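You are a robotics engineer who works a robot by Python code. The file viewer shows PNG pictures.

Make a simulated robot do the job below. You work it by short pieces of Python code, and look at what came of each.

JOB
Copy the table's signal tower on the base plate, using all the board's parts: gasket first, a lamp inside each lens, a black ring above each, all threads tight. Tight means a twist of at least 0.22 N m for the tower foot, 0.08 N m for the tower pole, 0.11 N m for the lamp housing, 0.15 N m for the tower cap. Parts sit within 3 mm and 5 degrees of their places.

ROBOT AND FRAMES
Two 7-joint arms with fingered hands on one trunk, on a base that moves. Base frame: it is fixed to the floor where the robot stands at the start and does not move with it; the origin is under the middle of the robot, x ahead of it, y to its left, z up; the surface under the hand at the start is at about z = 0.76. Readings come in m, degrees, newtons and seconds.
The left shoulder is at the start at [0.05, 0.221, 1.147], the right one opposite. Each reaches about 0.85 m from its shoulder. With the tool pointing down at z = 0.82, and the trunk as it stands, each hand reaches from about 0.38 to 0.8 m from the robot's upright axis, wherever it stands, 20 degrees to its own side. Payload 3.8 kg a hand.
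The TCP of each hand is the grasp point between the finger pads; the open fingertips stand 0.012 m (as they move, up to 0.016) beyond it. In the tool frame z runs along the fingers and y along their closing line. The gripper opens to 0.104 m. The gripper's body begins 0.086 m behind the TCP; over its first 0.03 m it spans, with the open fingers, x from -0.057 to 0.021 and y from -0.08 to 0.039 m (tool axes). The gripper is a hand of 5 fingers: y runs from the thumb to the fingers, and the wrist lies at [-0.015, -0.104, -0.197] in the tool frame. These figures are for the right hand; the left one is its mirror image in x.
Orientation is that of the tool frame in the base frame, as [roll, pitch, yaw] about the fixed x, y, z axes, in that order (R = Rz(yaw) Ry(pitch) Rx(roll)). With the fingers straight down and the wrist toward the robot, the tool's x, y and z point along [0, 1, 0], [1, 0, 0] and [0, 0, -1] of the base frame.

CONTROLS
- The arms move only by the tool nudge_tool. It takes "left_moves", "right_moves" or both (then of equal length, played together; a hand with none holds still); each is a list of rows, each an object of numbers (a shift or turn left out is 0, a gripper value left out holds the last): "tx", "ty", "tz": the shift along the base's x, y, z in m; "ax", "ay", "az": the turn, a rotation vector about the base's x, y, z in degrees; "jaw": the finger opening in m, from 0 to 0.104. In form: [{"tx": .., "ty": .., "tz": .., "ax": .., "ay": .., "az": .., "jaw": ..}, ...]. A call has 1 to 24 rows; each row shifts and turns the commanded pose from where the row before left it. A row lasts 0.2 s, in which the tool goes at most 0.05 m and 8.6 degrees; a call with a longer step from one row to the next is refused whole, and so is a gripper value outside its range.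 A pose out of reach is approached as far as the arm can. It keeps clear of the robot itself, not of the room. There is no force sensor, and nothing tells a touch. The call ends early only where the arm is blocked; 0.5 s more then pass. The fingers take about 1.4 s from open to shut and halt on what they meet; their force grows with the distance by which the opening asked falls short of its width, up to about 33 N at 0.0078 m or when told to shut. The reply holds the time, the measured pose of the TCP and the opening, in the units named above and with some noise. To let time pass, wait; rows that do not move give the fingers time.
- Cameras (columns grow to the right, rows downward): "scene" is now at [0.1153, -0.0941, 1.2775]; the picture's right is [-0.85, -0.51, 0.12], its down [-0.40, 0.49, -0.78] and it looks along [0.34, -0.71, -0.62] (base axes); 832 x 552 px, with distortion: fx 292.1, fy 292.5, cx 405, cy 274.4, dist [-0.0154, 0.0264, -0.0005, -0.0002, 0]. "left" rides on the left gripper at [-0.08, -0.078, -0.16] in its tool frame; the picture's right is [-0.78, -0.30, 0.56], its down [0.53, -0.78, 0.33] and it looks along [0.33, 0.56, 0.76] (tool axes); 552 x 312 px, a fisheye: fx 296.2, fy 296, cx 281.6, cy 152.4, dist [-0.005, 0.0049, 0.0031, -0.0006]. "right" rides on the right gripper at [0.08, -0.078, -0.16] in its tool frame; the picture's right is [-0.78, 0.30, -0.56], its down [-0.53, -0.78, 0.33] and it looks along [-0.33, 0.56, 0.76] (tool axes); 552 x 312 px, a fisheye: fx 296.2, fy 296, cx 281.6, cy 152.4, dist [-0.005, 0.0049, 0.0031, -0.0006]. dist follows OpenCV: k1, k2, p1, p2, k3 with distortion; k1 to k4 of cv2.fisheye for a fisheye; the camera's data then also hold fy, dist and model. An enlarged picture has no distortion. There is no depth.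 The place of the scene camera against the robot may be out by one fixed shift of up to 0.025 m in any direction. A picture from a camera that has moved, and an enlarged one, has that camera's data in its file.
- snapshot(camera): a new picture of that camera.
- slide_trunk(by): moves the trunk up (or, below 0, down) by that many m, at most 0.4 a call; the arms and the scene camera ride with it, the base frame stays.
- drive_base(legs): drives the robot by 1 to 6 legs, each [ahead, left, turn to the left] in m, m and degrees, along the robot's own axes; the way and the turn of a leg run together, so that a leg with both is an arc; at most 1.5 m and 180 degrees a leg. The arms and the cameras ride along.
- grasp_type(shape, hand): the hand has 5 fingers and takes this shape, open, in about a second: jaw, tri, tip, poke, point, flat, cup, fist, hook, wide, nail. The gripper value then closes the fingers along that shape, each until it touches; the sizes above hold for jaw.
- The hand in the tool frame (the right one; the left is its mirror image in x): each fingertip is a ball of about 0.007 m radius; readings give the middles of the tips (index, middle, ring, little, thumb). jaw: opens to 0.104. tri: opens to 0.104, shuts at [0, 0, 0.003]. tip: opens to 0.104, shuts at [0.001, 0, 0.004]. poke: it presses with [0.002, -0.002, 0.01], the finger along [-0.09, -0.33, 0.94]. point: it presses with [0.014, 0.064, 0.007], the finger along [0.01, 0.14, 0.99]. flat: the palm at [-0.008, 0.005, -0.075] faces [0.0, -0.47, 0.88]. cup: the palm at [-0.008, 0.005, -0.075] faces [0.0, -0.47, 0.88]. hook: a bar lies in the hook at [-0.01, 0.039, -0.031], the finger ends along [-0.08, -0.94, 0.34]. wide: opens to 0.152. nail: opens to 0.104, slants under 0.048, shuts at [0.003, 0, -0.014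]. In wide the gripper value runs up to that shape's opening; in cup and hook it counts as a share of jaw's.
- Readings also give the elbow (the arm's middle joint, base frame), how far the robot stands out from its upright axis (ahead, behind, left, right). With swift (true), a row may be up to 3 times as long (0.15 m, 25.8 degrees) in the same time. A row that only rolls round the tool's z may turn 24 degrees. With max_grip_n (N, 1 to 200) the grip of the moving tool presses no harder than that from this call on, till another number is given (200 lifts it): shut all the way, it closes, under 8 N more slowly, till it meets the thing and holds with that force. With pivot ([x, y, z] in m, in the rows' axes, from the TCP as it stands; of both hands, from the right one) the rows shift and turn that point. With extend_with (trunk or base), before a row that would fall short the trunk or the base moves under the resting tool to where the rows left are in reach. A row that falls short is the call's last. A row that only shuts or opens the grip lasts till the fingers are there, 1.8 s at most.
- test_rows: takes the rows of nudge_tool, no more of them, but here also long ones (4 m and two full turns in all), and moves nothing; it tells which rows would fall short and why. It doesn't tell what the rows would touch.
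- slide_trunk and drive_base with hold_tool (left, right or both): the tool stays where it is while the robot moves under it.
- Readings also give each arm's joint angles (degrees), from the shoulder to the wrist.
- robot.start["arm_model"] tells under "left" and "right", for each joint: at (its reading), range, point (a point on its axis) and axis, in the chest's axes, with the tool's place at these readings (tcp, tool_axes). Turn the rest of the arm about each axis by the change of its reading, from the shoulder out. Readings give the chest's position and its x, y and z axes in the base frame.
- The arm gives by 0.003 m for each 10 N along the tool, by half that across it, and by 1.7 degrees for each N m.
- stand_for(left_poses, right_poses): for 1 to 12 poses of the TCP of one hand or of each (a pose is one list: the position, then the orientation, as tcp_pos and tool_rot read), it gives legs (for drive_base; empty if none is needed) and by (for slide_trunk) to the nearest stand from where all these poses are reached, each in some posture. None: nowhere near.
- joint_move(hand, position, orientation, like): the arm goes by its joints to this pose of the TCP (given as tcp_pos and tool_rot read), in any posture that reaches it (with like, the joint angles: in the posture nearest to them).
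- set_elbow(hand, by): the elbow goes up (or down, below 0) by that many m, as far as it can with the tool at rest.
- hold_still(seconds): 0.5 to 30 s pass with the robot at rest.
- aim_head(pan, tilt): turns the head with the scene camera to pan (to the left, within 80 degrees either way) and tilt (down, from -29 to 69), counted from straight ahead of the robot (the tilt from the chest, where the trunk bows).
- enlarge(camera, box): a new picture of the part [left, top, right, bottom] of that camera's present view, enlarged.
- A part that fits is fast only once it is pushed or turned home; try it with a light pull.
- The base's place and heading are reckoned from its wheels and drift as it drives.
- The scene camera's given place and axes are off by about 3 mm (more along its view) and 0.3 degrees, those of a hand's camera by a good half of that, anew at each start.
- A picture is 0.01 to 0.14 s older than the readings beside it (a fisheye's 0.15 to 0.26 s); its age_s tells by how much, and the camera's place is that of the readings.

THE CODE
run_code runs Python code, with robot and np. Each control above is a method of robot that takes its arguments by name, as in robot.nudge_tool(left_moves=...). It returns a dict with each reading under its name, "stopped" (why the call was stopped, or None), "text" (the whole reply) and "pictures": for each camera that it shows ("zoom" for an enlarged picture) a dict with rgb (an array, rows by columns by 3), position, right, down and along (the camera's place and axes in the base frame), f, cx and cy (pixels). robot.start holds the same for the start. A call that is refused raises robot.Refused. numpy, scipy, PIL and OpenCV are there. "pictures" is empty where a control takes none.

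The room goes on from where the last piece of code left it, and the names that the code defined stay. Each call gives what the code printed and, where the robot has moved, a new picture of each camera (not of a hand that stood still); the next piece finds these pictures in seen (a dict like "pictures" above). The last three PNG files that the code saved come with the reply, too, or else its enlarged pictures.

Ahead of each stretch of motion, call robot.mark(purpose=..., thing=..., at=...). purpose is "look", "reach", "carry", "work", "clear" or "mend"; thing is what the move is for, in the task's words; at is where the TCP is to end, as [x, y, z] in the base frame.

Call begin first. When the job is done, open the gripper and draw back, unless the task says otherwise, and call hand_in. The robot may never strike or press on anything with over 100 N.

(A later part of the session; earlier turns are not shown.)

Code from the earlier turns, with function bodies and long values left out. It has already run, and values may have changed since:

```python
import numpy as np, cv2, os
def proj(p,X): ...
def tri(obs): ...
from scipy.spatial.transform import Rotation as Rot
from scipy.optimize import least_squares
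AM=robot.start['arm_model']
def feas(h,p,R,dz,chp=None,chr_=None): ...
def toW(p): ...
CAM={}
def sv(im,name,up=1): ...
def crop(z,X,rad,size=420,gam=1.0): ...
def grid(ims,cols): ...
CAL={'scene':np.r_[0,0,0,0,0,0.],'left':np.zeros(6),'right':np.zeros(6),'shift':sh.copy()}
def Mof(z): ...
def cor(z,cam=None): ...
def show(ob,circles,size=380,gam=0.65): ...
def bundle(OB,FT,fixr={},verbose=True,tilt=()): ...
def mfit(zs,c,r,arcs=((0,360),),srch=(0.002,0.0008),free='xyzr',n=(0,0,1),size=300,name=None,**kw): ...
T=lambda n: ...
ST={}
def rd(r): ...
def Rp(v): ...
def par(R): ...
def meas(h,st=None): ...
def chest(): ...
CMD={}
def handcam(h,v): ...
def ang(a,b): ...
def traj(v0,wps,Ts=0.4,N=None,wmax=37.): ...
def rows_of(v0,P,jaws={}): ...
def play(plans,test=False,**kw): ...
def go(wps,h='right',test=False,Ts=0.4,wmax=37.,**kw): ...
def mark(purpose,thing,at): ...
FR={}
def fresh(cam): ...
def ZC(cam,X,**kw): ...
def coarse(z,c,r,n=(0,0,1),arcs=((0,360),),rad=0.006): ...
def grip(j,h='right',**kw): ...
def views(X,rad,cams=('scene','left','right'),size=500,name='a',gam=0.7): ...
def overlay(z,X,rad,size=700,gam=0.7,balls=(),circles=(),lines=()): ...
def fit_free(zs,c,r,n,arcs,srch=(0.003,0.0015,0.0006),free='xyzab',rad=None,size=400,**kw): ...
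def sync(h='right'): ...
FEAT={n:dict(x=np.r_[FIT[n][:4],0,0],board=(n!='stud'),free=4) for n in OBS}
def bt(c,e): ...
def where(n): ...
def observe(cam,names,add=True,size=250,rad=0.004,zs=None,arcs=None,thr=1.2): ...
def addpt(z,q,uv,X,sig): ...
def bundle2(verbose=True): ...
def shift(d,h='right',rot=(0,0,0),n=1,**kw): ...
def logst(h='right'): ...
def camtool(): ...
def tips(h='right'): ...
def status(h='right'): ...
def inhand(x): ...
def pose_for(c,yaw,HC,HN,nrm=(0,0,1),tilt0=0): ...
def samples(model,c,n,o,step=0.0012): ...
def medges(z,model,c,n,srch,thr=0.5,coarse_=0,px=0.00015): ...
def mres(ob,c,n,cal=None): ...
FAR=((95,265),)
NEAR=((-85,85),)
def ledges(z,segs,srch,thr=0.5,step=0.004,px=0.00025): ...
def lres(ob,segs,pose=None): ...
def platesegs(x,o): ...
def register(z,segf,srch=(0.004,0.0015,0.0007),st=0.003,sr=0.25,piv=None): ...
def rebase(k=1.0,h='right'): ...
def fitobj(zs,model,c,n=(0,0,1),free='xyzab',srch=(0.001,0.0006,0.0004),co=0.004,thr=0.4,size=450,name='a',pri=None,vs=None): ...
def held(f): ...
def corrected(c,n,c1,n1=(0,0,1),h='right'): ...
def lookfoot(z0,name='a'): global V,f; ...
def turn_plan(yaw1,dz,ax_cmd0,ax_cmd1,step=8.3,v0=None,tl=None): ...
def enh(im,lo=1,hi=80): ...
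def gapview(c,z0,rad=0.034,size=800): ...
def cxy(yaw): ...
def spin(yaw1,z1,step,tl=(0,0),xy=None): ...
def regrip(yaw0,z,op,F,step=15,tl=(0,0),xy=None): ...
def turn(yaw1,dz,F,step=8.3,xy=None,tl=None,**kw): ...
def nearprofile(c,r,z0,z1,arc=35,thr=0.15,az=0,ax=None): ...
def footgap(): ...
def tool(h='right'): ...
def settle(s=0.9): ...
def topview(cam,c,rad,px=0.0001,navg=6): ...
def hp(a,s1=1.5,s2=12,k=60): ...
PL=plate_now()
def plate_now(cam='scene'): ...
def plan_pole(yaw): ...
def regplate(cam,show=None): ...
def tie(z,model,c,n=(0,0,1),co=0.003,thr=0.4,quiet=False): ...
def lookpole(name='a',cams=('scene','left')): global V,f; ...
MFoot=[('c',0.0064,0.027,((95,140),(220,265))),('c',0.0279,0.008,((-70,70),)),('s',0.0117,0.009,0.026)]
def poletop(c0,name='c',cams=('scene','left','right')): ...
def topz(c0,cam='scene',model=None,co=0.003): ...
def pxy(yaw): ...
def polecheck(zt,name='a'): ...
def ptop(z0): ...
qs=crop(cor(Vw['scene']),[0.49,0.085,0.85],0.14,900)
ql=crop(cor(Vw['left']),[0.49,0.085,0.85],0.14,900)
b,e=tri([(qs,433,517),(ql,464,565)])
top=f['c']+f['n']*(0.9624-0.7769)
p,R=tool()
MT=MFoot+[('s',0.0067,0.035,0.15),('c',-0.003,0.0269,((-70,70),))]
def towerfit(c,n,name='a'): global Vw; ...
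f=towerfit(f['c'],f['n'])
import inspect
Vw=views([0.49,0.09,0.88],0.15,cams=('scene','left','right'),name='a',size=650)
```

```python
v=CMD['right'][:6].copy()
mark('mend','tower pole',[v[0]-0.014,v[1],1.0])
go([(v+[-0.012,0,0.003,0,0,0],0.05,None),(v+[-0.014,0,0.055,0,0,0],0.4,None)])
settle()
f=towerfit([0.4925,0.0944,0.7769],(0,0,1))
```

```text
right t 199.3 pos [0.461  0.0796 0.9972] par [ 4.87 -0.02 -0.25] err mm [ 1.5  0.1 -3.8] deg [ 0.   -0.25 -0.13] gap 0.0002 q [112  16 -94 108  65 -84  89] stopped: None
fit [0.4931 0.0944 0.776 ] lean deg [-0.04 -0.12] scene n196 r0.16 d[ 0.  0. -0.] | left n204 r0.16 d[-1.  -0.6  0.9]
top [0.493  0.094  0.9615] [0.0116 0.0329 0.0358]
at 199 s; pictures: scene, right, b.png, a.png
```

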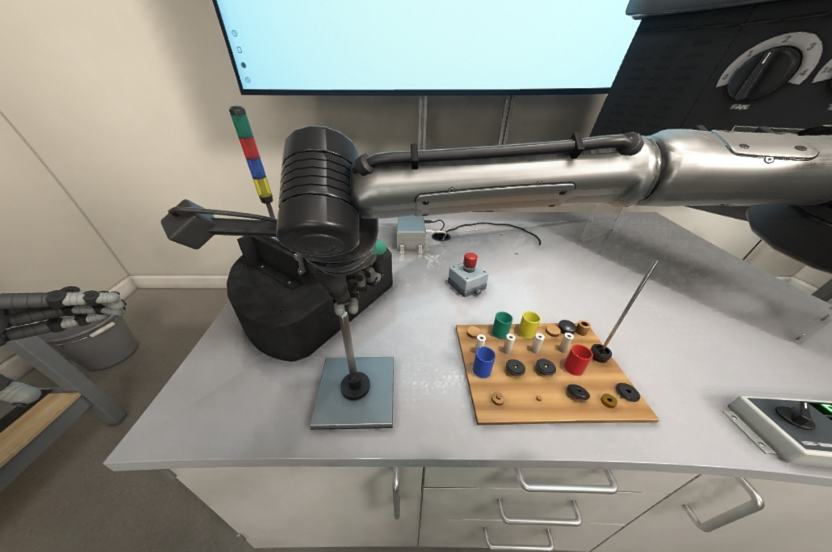

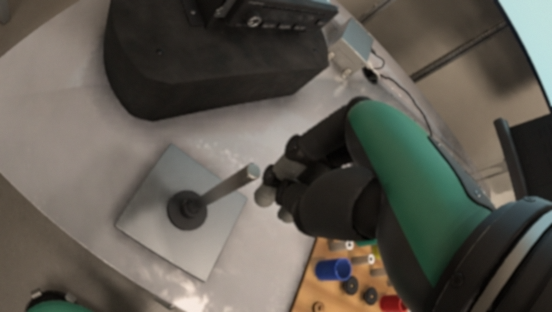

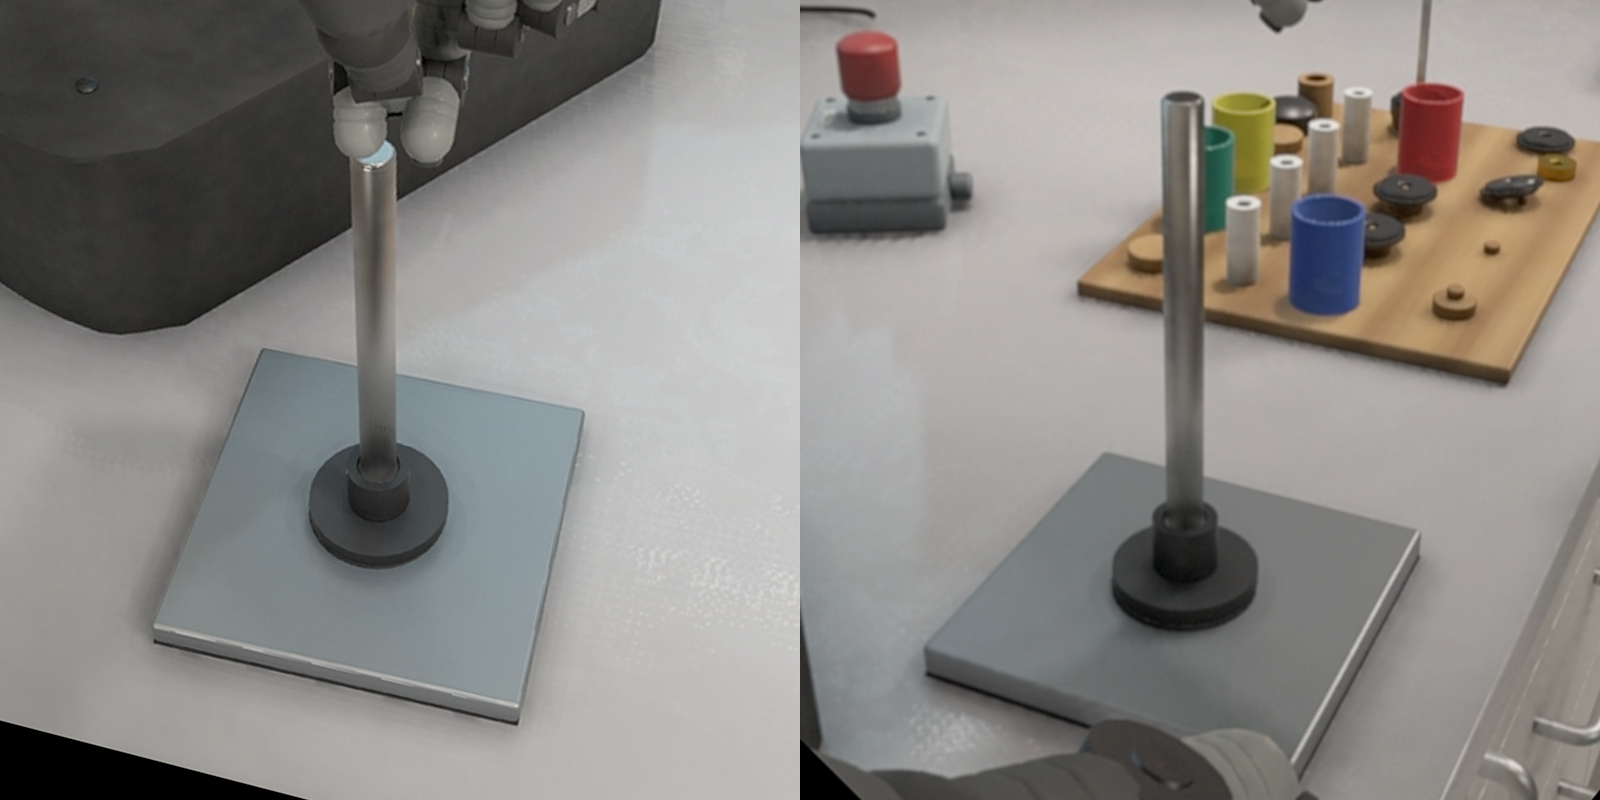

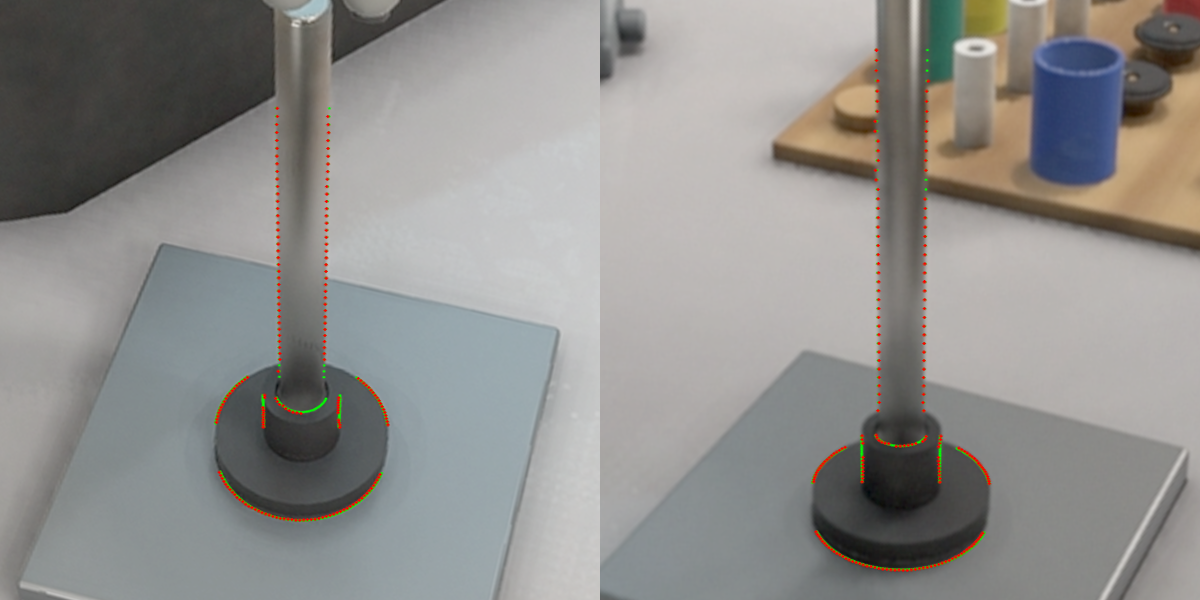

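```python
PL0=PL.copy()
f=fitobj([Vw['scene']],MT,[0.4925,0.0944,0.7769],(0,0,1),free='xy',co=0.003,name='a')
PL[:2]=f['c'][:2]; PL[2]=-1.0
for k in range(2):
    x=plate_now('scene'); PL[:3]=x[:3]
print(PL, PL[:2]-PL0[:2], PL[2]-PL0[2])
print(MT); print(MFoot)
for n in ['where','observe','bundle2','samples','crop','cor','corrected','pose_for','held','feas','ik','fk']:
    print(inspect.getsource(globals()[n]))
print({k:where(k) for k in FEAT})
```

```text
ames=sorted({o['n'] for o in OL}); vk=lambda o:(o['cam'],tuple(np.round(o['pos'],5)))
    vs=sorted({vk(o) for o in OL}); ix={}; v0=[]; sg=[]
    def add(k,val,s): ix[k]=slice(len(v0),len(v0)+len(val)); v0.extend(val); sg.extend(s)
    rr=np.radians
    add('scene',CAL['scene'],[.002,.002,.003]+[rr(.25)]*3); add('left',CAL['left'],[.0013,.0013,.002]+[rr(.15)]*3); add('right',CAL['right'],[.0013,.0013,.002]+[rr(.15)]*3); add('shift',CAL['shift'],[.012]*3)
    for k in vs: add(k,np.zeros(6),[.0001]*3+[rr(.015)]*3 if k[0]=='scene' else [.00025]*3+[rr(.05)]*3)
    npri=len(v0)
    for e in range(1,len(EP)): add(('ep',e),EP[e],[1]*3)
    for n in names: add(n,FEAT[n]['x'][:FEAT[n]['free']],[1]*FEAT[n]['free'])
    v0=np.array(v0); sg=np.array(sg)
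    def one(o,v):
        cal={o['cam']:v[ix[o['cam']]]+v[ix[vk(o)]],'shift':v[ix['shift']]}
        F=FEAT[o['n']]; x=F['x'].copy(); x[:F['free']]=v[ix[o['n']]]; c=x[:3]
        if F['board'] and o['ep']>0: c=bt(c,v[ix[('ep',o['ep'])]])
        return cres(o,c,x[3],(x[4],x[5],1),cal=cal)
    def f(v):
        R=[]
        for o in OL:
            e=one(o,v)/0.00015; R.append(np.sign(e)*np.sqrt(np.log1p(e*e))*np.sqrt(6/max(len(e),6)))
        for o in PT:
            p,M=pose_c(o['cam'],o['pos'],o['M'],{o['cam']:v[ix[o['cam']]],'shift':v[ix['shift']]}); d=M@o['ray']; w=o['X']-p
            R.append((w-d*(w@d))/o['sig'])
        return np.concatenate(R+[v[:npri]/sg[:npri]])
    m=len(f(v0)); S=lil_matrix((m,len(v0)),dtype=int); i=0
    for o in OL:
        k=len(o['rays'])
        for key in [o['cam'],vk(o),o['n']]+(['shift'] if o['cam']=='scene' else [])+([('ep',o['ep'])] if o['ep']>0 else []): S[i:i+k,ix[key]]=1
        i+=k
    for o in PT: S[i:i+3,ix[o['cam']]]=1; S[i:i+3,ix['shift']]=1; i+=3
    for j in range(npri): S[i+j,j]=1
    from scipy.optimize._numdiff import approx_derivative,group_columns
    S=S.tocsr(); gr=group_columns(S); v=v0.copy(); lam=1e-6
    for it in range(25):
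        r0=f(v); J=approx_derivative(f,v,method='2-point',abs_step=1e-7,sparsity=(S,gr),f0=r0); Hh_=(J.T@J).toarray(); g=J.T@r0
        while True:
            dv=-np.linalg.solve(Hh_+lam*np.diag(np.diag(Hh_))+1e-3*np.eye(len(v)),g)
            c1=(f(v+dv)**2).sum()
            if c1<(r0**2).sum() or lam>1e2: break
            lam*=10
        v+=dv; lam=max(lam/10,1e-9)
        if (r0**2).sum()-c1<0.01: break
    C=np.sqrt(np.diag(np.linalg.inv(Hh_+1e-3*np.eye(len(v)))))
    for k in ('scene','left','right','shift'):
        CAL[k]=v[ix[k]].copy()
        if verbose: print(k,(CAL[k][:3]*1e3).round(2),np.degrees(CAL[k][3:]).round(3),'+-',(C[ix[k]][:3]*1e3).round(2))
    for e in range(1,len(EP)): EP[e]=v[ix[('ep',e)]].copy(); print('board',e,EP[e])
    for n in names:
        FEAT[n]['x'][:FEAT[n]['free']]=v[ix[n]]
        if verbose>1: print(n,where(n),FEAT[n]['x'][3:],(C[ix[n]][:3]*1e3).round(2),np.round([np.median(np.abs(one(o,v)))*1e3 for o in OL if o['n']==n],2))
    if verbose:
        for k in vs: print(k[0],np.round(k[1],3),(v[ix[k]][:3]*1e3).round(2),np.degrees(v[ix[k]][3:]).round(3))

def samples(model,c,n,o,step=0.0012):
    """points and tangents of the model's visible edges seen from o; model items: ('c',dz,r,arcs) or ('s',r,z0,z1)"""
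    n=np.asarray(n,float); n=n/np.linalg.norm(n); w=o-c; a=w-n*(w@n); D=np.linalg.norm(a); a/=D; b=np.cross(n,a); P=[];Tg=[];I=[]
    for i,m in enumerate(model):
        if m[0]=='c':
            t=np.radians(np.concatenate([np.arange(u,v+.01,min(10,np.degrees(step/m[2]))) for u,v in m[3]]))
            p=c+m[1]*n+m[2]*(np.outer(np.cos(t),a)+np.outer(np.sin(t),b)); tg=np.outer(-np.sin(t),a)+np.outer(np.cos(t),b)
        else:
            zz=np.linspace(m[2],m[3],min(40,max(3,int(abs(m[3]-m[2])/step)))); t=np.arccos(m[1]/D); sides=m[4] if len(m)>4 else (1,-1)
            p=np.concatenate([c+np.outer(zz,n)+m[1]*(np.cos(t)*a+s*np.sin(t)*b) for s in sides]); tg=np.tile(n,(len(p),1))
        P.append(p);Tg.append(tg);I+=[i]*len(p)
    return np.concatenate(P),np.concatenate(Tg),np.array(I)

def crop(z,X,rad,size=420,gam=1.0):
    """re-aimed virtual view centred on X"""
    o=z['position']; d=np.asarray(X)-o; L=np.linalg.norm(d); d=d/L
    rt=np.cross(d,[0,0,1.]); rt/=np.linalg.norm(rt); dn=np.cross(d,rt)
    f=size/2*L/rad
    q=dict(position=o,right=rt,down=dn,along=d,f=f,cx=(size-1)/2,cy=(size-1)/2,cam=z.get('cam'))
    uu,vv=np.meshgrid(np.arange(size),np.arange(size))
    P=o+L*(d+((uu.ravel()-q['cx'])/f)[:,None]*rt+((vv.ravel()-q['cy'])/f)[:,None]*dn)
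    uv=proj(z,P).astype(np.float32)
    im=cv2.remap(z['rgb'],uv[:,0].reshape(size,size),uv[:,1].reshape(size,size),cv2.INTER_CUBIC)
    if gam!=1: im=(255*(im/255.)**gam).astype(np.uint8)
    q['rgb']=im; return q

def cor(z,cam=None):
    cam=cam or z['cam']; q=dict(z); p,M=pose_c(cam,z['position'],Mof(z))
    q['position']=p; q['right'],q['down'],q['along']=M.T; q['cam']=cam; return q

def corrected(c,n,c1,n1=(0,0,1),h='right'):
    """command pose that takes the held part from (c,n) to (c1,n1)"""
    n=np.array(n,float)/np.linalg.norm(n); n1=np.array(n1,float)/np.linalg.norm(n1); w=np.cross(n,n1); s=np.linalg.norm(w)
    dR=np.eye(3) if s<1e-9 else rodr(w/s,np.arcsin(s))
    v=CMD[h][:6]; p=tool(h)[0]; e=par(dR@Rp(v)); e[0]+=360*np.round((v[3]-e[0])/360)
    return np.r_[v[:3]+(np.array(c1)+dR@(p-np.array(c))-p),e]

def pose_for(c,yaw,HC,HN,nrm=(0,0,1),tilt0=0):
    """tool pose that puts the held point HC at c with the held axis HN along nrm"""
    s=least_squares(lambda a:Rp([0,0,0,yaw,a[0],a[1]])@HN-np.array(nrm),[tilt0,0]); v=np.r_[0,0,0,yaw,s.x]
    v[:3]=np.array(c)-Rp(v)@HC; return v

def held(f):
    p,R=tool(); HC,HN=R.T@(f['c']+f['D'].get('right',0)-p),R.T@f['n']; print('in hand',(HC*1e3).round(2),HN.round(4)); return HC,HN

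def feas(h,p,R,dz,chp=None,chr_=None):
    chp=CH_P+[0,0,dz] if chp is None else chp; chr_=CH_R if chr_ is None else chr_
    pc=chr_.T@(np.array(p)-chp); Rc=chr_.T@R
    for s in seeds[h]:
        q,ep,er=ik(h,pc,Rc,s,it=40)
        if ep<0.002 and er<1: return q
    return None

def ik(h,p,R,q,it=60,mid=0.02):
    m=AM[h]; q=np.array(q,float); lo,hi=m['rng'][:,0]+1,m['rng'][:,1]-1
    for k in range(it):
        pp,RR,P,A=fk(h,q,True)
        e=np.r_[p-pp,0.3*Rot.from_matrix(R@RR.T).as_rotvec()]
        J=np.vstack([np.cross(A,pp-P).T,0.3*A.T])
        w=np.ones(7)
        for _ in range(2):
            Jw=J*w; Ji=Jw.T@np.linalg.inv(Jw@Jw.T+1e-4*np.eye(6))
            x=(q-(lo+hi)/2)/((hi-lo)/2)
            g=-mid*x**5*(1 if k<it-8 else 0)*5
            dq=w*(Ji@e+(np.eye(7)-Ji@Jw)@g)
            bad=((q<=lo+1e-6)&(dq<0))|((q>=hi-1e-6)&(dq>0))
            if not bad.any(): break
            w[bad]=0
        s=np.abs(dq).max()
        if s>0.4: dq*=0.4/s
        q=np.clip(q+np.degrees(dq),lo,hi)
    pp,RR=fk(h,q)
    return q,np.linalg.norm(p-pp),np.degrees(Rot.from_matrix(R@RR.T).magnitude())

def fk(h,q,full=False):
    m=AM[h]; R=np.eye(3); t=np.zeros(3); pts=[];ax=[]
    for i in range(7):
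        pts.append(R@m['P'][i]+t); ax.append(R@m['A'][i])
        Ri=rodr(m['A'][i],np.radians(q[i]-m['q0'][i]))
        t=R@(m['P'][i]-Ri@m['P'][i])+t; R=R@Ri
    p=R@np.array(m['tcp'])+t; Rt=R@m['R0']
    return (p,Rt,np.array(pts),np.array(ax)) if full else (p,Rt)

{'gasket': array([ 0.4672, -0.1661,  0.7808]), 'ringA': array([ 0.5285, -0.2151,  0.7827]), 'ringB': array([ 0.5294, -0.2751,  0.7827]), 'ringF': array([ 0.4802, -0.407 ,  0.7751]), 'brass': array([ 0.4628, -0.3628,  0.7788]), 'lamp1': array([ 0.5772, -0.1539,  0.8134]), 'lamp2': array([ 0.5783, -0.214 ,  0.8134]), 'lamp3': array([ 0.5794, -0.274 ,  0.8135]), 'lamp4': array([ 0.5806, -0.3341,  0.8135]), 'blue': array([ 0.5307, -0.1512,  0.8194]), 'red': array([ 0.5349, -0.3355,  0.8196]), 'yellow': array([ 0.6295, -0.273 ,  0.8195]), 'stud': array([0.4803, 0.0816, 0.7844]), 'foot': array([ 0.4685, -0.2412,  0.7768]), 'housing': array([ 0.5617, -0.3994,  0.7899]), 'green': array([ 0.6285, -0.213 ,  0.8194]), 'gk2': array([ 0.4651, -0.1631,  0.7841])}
at 199 s; pictures: a.png
```

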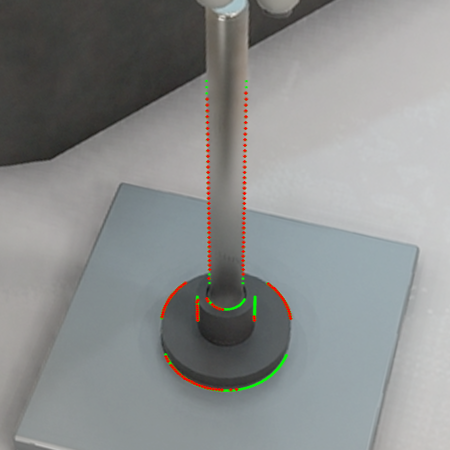

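```python
print(f['c'],PL, PL[:2]-PL0[:2], PL[2]-PL0[2])
print(MT); print(MFoot); print(FAR,NEAR)
print({k:FEAT[k]['x'].round(4) for k in FEAT})
Z1=views([0.562,-0.399,0.785],0.04,cams=('scene',),name=None)
Z2=views([0.50,-0.37,0.78],0.07,cams=('scene',),name=None)
Z3=views([0.62,-0.37,0.78],0.06,cams=('scene',),name=None)
sv(grid([crop(cor(Z1['scene']),[0.562,-0.399,0.785],0.04,640,0.6)['rgb'],crop(cor(Z2['scene']),[0.49,-0.36,0.78],0.07,640,0.6)['rgb'],crop(cor(Z3['scene']),[0.62,-0.37,0.78],0.06,640,0.6)['rgb']],3),'a')
r=robot.enlarge(camera='scene',box=[190,95,330,235]); sv(r['pictures']['zoom']['rgb'],'b')
```

```text
[0.4923 0.094  0.7769] [0.4921 0.0937 0.821  0.7725 0.76   0.0701 0.07  ] [0.0117 0.0119] -9.669041330720415
[('c', 0.0064, 0.027, ((95, 140), (220, 265))), ('c', 0.0279, 0.008, ((-70, 70),)), ('s', 0.0117, 0.009, 0.026), ('s', 0.0067, 0.035, 0.15), ('c', -0.003, 0.0269, ((-70, 70),))]
[('c', 0.0064, 0.027, ((95, 140), (220, 265))), ('c', 0.0279, 0.008, ((-70, 70),)), ('s', 0.0117, 0.009, 0.026)]
((95, 265),) ((-85, 85),)
{'gasket': array([ 0.472 , -0.1659,  0.7808,  0.0269,  0.    ,  0.    ]), 'ringA': array([ 0.5327, -0.2157,  0.7827,  0.0184,  0.    ,  0.    ]), 'ringB': array([ 0.5328, -0.2757,  0.7827,  0.0185,  0.    ,  0.    ]), 'ringF': array([ 0.4819, -0.4069,  0.7751,  0.0185,  0.    ,  0.    ]), 'brass': array([ 0.465 , -0.3625,  0.7788,  0.0115,  0.    ,  0.    ]), 'lamp1': array([ 0.5821, -0.1551,  0.8134,  0.0086,  0.    ,  0.    ]), 'lamp2': array([ 0.5825, -0.2152,  0.8134,  0.0086,  0.    ,  0.    ]), 'lamp3': array([ 0.5828, -0.2752,  0.8135,  0.0086,  0.    ,  0.    ]), 'lamp4': array([ 0.5832, -0.3353,  0.8135,  0.0086,  0.    ,  0.    ]), 'blue': array([ 0.5358, -0.1518,  0.8194,  0.0182,  0.    ,  0.    ]), 'red': array([ 0.5375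, -0.3362,  0.8196,  0.0183,  0.    ,  0.    ]), 'yellow': array([ 0.6329, -0.2749,  0.8195,  0.0182,  0.    ,  0.    ]), 'stud': array([0.4803, 0.0816, 0.7844, 0.004 , 0.    , 0.    ]), 'foot': array([ 0.4724, -0.2409,  0.7768,  0.027 ,  0.    ,  0.    ]), 'housing': array([ 0.5635, -0.4004,  0.7899,  0.0182,  0.    ,  0.    ]), 'green': array([ 0.6327, -0.2149,  0.8194,  0.0182,  0.    ,  0.    ]), 'gk2': array([ 0.4651, -0.1631,  0.7841,  0.0269, -0.3995,  0.3302])}
at 199 s; pictures: a.png, b.png
```

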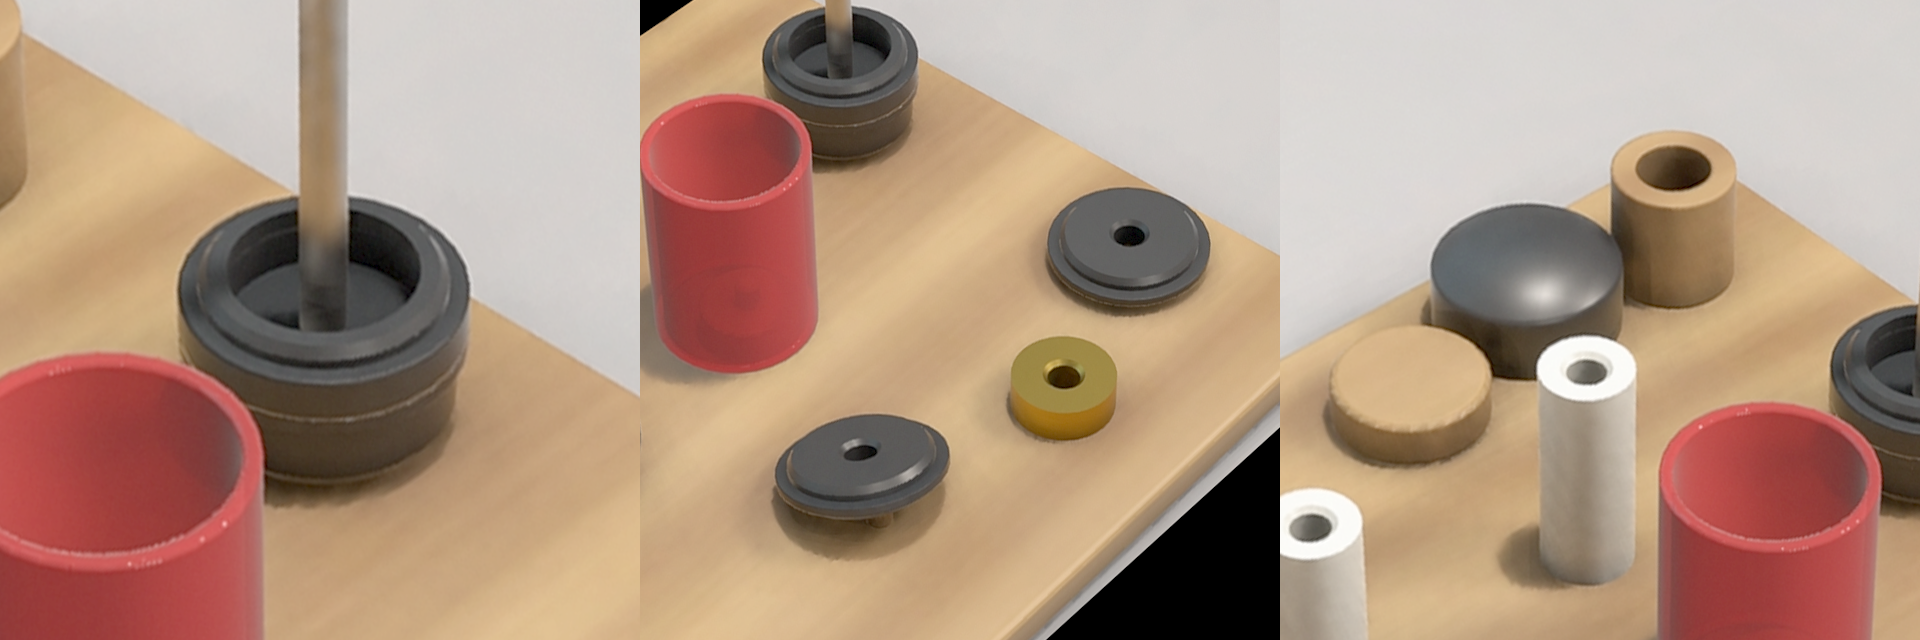

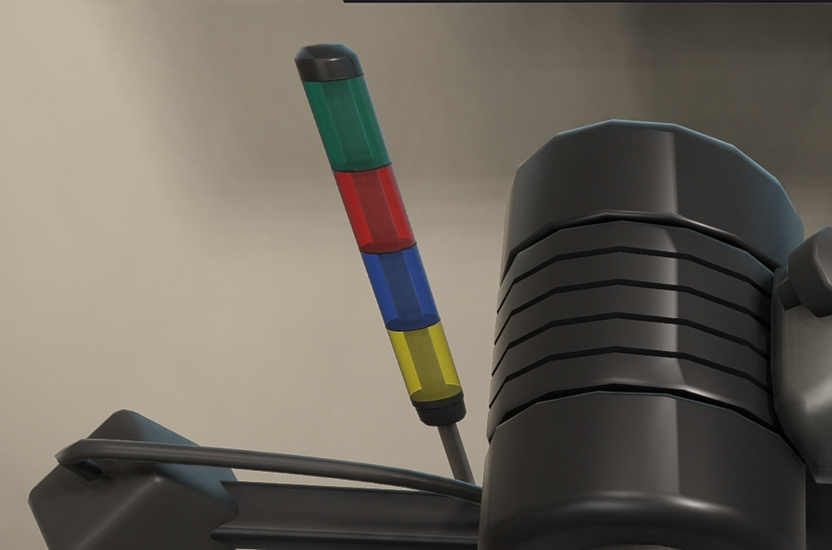

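```python
AX=np.array([0.4922,0.0939]); AC=AX.copy()
print(AM['right']['rng'].T); print(ST.keys())
print({k:ST[k] for k in ST if 'chest' in k or 'trunk' in k or 'elbow' in k})
def scan(xyz,tilt,lean=0,dz=0,h='right',yaws=range(-150,211,15)):
    cp,cr=chest(); out=[]
    for y in yaws:
        v=np.r_[xyz,y,tilt,lean]; q=feas(h,v[:3],Rp(v),0,cp+[0,0,dz],cr); out.append(y if q is not None else None)
    return [y for y in out if y is not None]
for z,t,dz in [(0.97,25,0),(0.97,25,0.1),(1.19,0,0),(1.19,0,0.1),(1.19,0,0.2),(1.21,25,0),(1.21,25,0.1),(1.21,45,0),(1.21,90,0),(0.98,90,0),(0.98,60,0)]:
    print(z,t,dz,scan([*AX,z],t,0,dz))
print('pick',scan([0.5617,-0.3994,0.786],25))
```

```text
[[ -66.  -23. -147.    2. -164. -115. -172.]
 [ 170.  147.  147.  144.  164.  115.  172.]]
dict_keys(['stopped', 'text', 'time', 'left_tcp_pos', 'left_tool_rot', 'left_finger_gap', 'left_shape', 'left_fingertips', 'left_joint angles', 'left_elbow', 'right_tcp_pos', 'right_tool_rot', 'right_finger_gap', 'right_shape', 'right_fingertips', 'right_joint angles', 'right_elbow', 'trunk travel left (down, up)', 'robot x, y, heading', 'stands out', 'chest position', 'chest axes', 'head pan, tilt', "left joints allow a turn about the tool's z of", "right joints allow a turn about the tool's z of"])
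{'left_elbow': [-0.2258, -0.3165, 1.0996], 'right_elbow': [0.2927, -0.9926, 1.2127], 'trunk travel left (down, up)': [-0.225, 0.231], 'chest position': [-0.0777, -0.7965, 1.1497], 'chest axes': [[0.967, 0.2109, -0.143], [-0.2131, 0.977, -0.0001], [0.1397, 0.0305, 0.9897]]}
0.97 25 0 [-75, -60, -45, -30, -15, 0, 15, 30, 45, 60, 75, 90, 105]
0.97 25 0.1 [-75, -60, -45, -30, -15, 0, 15, 30, 45, 60, 75, 90, 105]
1.19 0 0 [-60, -45, -30, -15, 0, 15, 30, 45, 60, 75, 90, 105, 120]
1.19 0 0.1 [-75, -60, -45, 0, 15, 30, 45, 60, 75, 90, 105, 120, 135, 150]
1.19 0 0.2 [-75, -60, 0, 15, 30, 45, 60, 75, 90, 105, 120, 135, 150, 165]
1.21 25 0 [-90, -75, -60, -30, -15, 0, 15, 30, 45, 60, 75, 90]
1.21 25 0.1 [-15, 0, 15, 30, 45, 60, 75, 90]
1.21 45 0 [-30, -15, 0, 15, 30, 45, 60, 75]
1.21 90 0 [-75, -60, -45, -30, -15, 0, 15, 30, 45, 60]
0.98 90 0 [-90, -75, -60, -45, -30, -15, 0, 15, 30, 45, 60]
0.98 60 0 [-75, -60, -45, -30, -15, 0, 15, 30, 45, 60, 75]
pick [-150, -135, -120, -105, -90, -75, -60, -45, -30, -15, 0, 15, 30, 195, 210]
at 199 s; pictures: none, as the robot has not moved
```

```python
def xh(yaw): a=np.radians(yaw+90); return np.array([np.cos(a),np.sin(a)])
def yh(yaw): a=np.radians(yaw); return np.array([np.cos(a),np.sin(a)])
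H=where('housing')[:2]; Y0=-10; TL=25
GC=np.array([-0.001,0,0.003])
def gpose(c,yaw,tilt=TL,gc=None):
    gc=GC if gc is None else gc; v=np.r_[0,0,0,yaw,tilt,0.]; v[:3]=np.array(c)-Rp(v)@gc; return v
gH=gpose([*H,0.7845],Y0); print(gH)
off=lambda v,dx,dz:v+np.r_[dx*xh(v[3]),dz,0,0,0]
wps=[([0.52,-0.22,1.06,-4,16,0],1,0.056),(off(gH,-0.03,0.27),1,None),(off(gH,-0.014,0.12),0.9,None),(off(gH,-0.002,0.032),0.6,None)]
go(wps,test=True)
mark('reach','lamp housing',gH)
go(wps,max_grip_n=8)
settle()
Vw=views([*H,0.80],0.06,cams=('scene','right'),size=800)
print(ST['right_fingertips'])
```

```text
[  0.5616  -0.3998   0.7876 -10.      25.       0.    ]
22 rows: every row is in reach
right fingertips at the last pose, as now bent (base frame): [[0.549, -1.064, 0.819], [0.547, -1.082, 0.815], [0.543, -1.119, 0.86], [0.542, -1.132, 0.861], [0.562, -1.072, 0.821]]
right t 204.0 pos [ 0.5617 -0.3985  0.8166] par [-9.81 24.95  0.02] err mm [ 0.4  3.2 -3.1] deg [-0.04  0.02  0.2 ] gap 0.0553 q [ 80  77 -95  85 104 -25  16] stopped: None
[[0.0086, 0.0353, 0.0039], [-0.009, 0.0352, 0.004], [-0.0247, -0.0069, -0.0545], [-0.0366, -0.008, -0.0622], [0.0001, -0.0358, 0.0029]]
at 204 s; pictures: scene, right, a.png
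```

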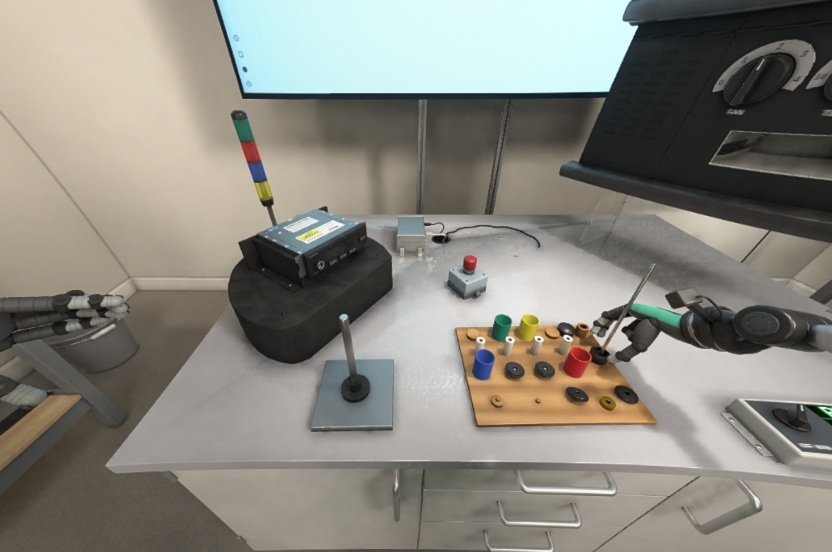

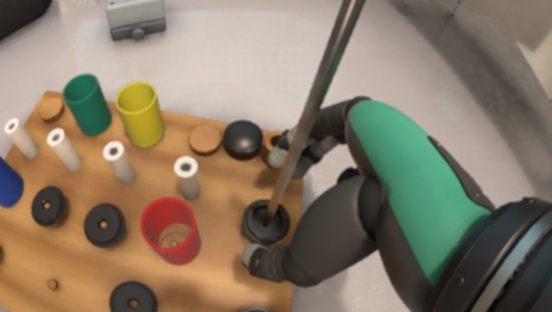

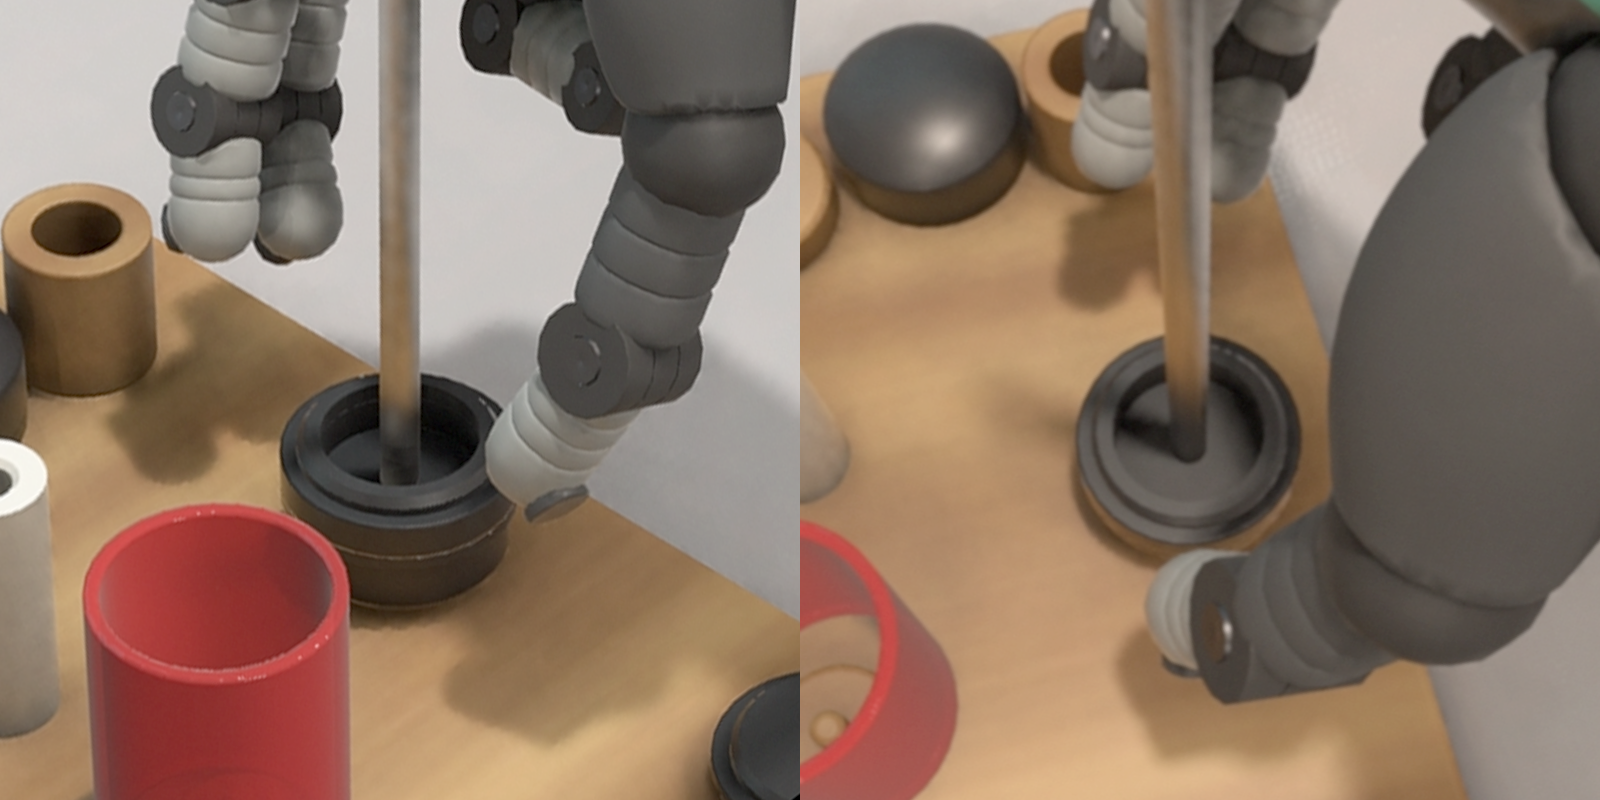

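```python
MH=[('c',-0.0004,0.0182,((95,265),)),('s',0.003,0.012,0.09),('s',0.0182,-0.009,-0.001)]
zs=views([*H,0.82],0.08,cams=('scene','right'),name=None)
f=fitobj(zs,MH,[*H,0.7899],free='xyzab',co=0.003,size=800,vs=dict(scene=0.0003,right=0.0006))
p,R=tool(); print(p, R.T@(f['c']+f['D']['right']-p)); print(tips())
# also measure cap and tilted ring from this view
Zc=views([0.636,-0.367,0.78],0.035,cams=('scene','right'),name='b',size=600)
```

```text
fit [ 0.5592 -0.3971  0.7932] lean deg [0.01 0.13] scene n128 r0.09 d[ 0.2 -0.   0.1] | right n96 r0.07 d[-0.8  0.1 -0.6]
[ 0.5617 -0.3985  0.8166] [-0.0092 -0.0035  0.0222]
[[ 0.5981 -0.3952  0.8167]
 [ 0.5953 -0.4109  0.8092]
 [ 0.5472 -0.4421  0.8556]
 [ 0.5437 -0.4557  0.8575]
 [ 0.5266 -0.3912  0.814 ]]
at 204 s; pictures: a.png, b.png
```

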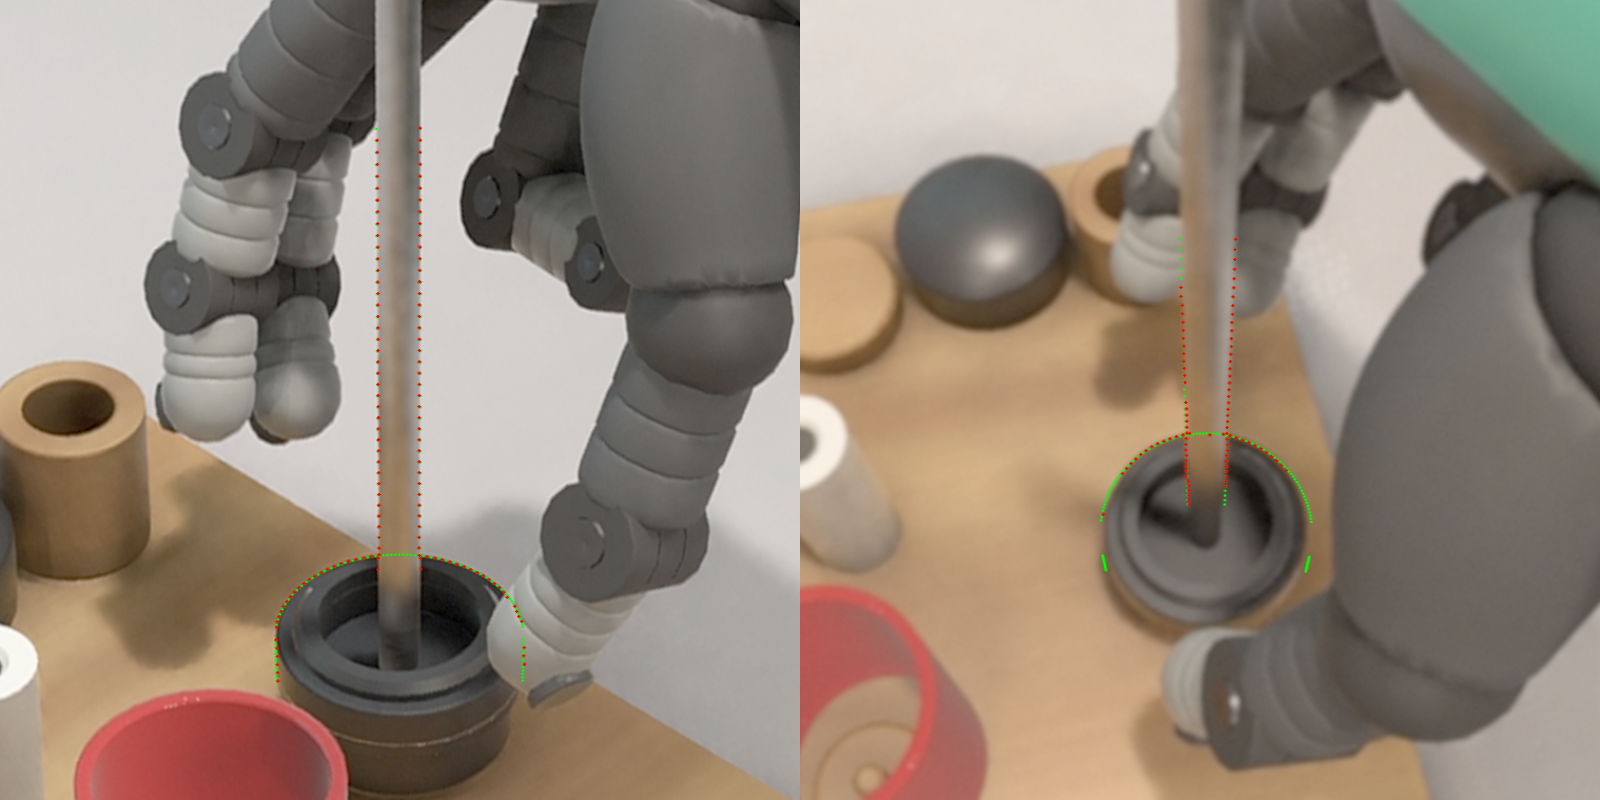

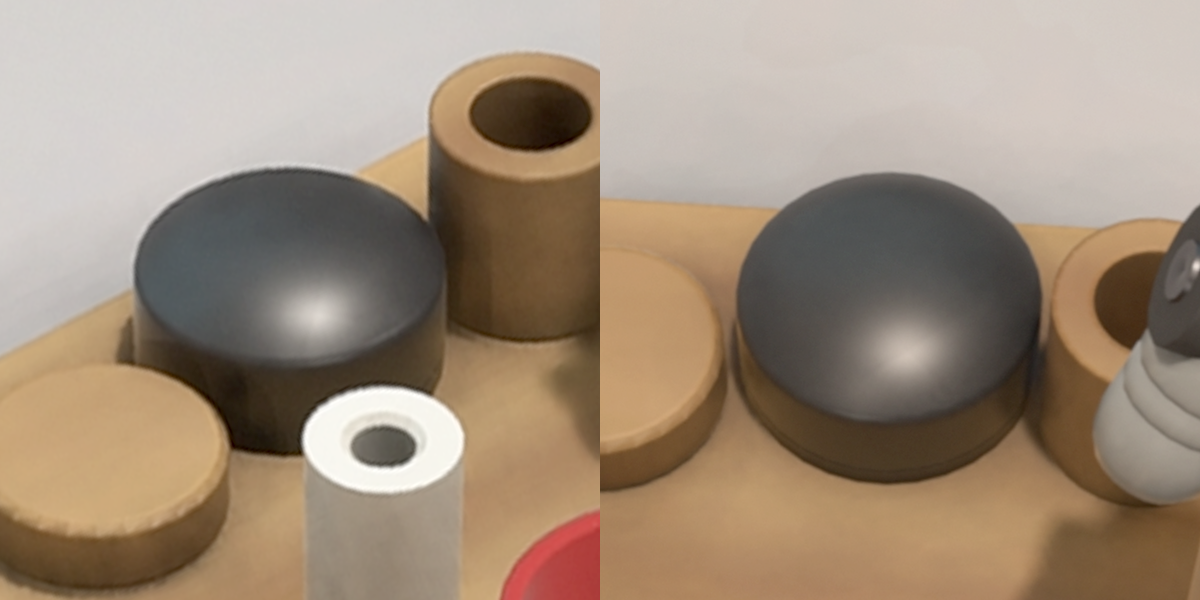

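```python
FULL=((0,350),)
MLamp=[('c',0,0.0086,((80,280),)),('s',0.0086,-0.036,-0.003)]
MLens=[('c',0,0.0182,FAR),('s',0.0182,-0.043,-0.003)]
MRing=[('c',0,0.0184,FAR)]; MBr=[('c',0,0.0115,FAR)]
def mod(n): return MLamp if n.startswith('lamp') else MRing if n.startswith('ring') else MBr if n=='brass' else MLens
def refs(names): return [(where(n),mod(n)) for n in names]
def register2(cam,RF,st=0.002,sr=0.15,co=0.003,name=None,size=240):
    """pose correction of the present view of cam from reference parts; gives a function that corrects pictures and points"""
    fresh(cam); zs=[]
    for c,m in RF:
        P=samples(m,c,(0,0,1),CAM[cam]['position'])[0]; mid=(P.max(0)+P.min(0))/2; L=np.linalg.norm(mid-CAM[cam]['position'])
        try: zs.append((ZC(cam,mid,half=max(44,296*(np.linalg.norm(P-mid,axis=1).max()+0.01)/L*1.15)),c,m))
        except Exception as e: pass
    piv=tool(cam)[0] if cam!='scene' else np.mean([c for c,m in RF],0); v=np.zeros(6)
    def mv(c,v): Q=Rot.from_rotvec(v[3:]).as_matrix(); return piv+Q@(c-piv)+v[:3],Q[:,2]
    for it,s_ in enumerate((0.001,0.0006,0.0004)):
        ob=[medges(z,m,*mv(c,v),s_,0.5,coarse_=co if it==0 else 0) for z,c,m in zs]
        def f(v,k):
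            E=[]
            for o,(z,c,m) in zip(ob,zs):
                e=mres(o,*mv(c,v))/k; E.append(np.sign(e)*np.sqrt(np.log1p(e*e))*np.sqrt(10/max(len(e),10)))
            return np.r_[np.concatenate(E),v[:3]/st,v[3:]/np.radians(sr)]
        for k in ((0.002,0.0005,0.0002) if it==0 else (0.0002,)): v=least_squares(f,v,x_scale=[1e-3]*3+[3e-3]*3,args=(k,)).x
    Q=Rot.from_rotvec(v[3:]).as_matrix(); pt=lambda p:piv+Q.T@(p-piv-v[:3])
    print('reg',cam,(-v[:3]*1e3).round(2),np.degrees(-v[3:]).round(2),[(len(o['I']),float(np.round(np.median(np.abs(mres(o,*mv(c,v))))*1e3,2))) for o,(z,c,m) in zip(ob,zs) if len(o['I'])])
    if name:
        ims=[]
        for o,(z,c,m) in zip(ob,zs):
            q=o['q']; k=size/q['rgb'].shape[0]; im=cv2.resize(q['rgb'],(size,size),interpolation=cv2.INTER_AREA)
            for p in proj(q,samples(m,*mv(c,v),q['position'],0.001)[0]): cv2.circle(im,tuple(np.round((p+.5)*k*16-8).astype(int)),10,(0,255,0),-1,cv2.LINE_AA,4)
            ims.append(im)
        sv(grid(ims,len(ims)),name)
    def fix(z):
        zc=cor(z); p1=pt(zc['position']); M1=Q.T@Mof(zc); d=CAL[cam]; M=M1@Rot.from_rotvec(d[3:]).as_matrix().T
        y=dict(z); y['position']=p1-M@d[:3]-(CAL['shift'] if cam=='scene' else 0); y['right'],y['down'],y['along']=M.T; return y
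    fix.pt=pt; fix.Q=Q.T; return fix
nm=['lamp2','lamp3','lamp4','red','yellow','green','ringA','ringB']
fs=register2('scene',refs(nm+['lamp1','blue','brass','ringF']),st=0.0005,sr=0.1,name='b')
fr=register2('right',refs(nm),name='c')
f=fitobj([fs(zs['scene']),fr(zs['right'])],MH,[*H,0.7899],free='xyzab',co=0.003,size=700,vs=dict(scene=0.0002,right=0.0003))
print(fr.pt(tool()[0]))
```

```text
reg scene [-0.28  0.34 -0.02] [ 0.04 -0.05  0.06] [(73, 0.09), (71, 0.1), (62, 0.09), (106, 0.08), (110, 0.08), (110, 0.04), (46, 0.04), (46, 0.09), (73, 0.08), (112, 0.04), (29, 0.04), (46, 0.04)]
reg right [-0.66 -1.75  6.41] [ 0.04 -0.05  0.01] [(79, 0.12), (78, 0.09), (71, 0.08), (110, 0.07), (108, 0.05), (112, 0.04), (46, 0.04), (46, 0.04)]
fit [ 0.562  -0.3995  0.79  ] lean deg [ 0.2  -0.21] scene n128 r0.07 d[ 0. -0.  0.] | right n111 r0.07 d[-0.   0.1 -0.1]
[ 0.561  -0.4003  0.823 ]
at 204 s; pictures: c.png, a.png
```

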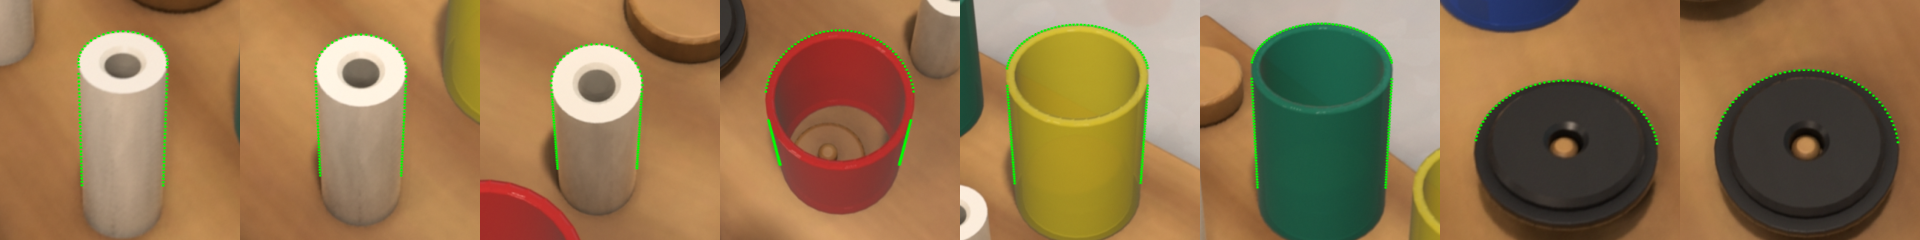

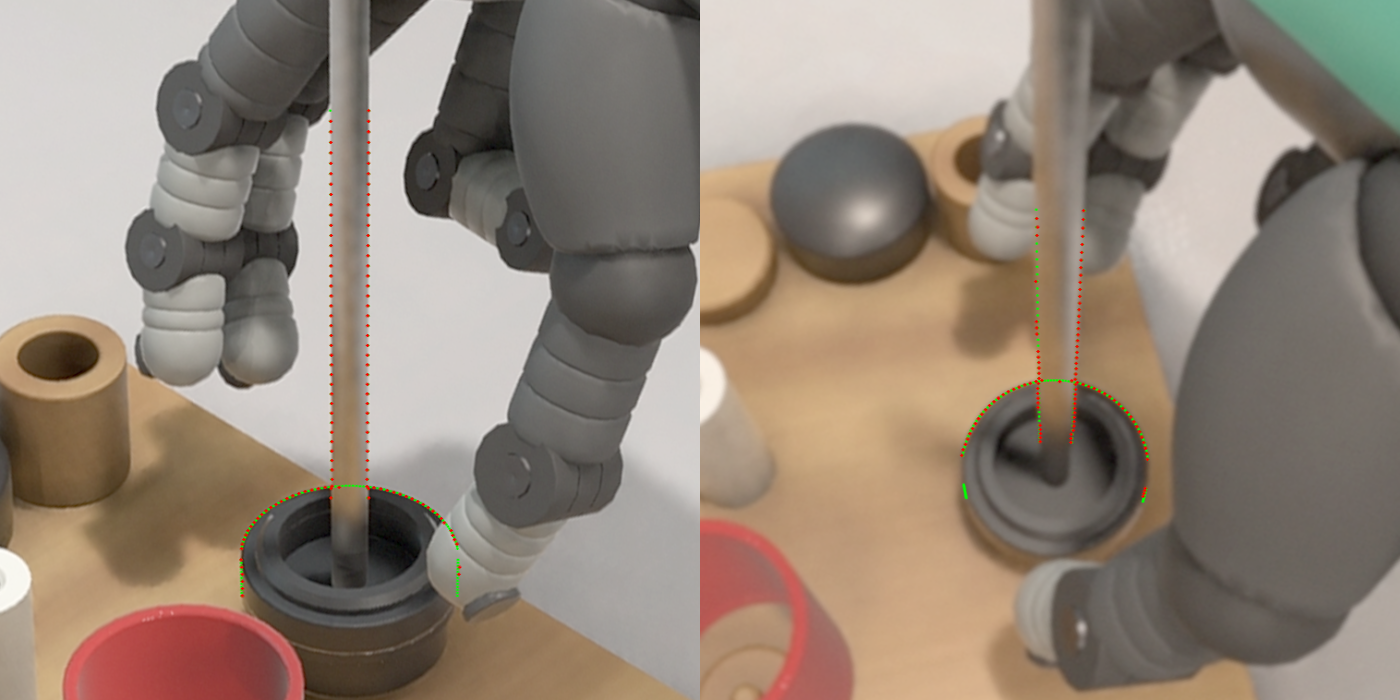

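```python
def drawballs(z,sets,X,rad,size=800,r=0.007,gam=0.7):
    q=crop(cor(z),X,rad,size,gam); im=q['rgb'].copy()
    for P,col in sets:
        for p in P:
            uv=proj(q,p)[0]; rr_=r*q['f']/np.linalg.norm(p-q['position'])
            cv2.circle(im,tuple(np.round(uv*16).astype(int)),int(rr_*16),col,1,cv2.LINE_AA,4)
    return im
T0=tips()[[0,1,4]]; T1=np.array([fr.pt(t) for t in T0])
sv(grid([drawballs(fs(zs['scene']),[(T0,(255,0,0)),(T1,(0,255,0))],[*H,0.815],0.05),drawballs(zs['right'],[(T0,(0,255,0))],[*H,0.815],0.05)],2),'a')
print(toW(ST['right_tcp_pos']),chest()[0],ST['trunk travel left (down, up)'],CAM['scene']['position'])
r=robot.snapshot(camera='right'); print({k:v for k,v in r.items() if k not in('pictures',)})
```

```text
[ 0.5625 -0.3988  0.8176] [0.0099 0.0024 1.1553] [-0.225, 0.231] [0.172  0.0017 1.2848]
{'stopped': None, 'text': 'taken', 'taken': ''}
at 204 s; pictures: a.png
```

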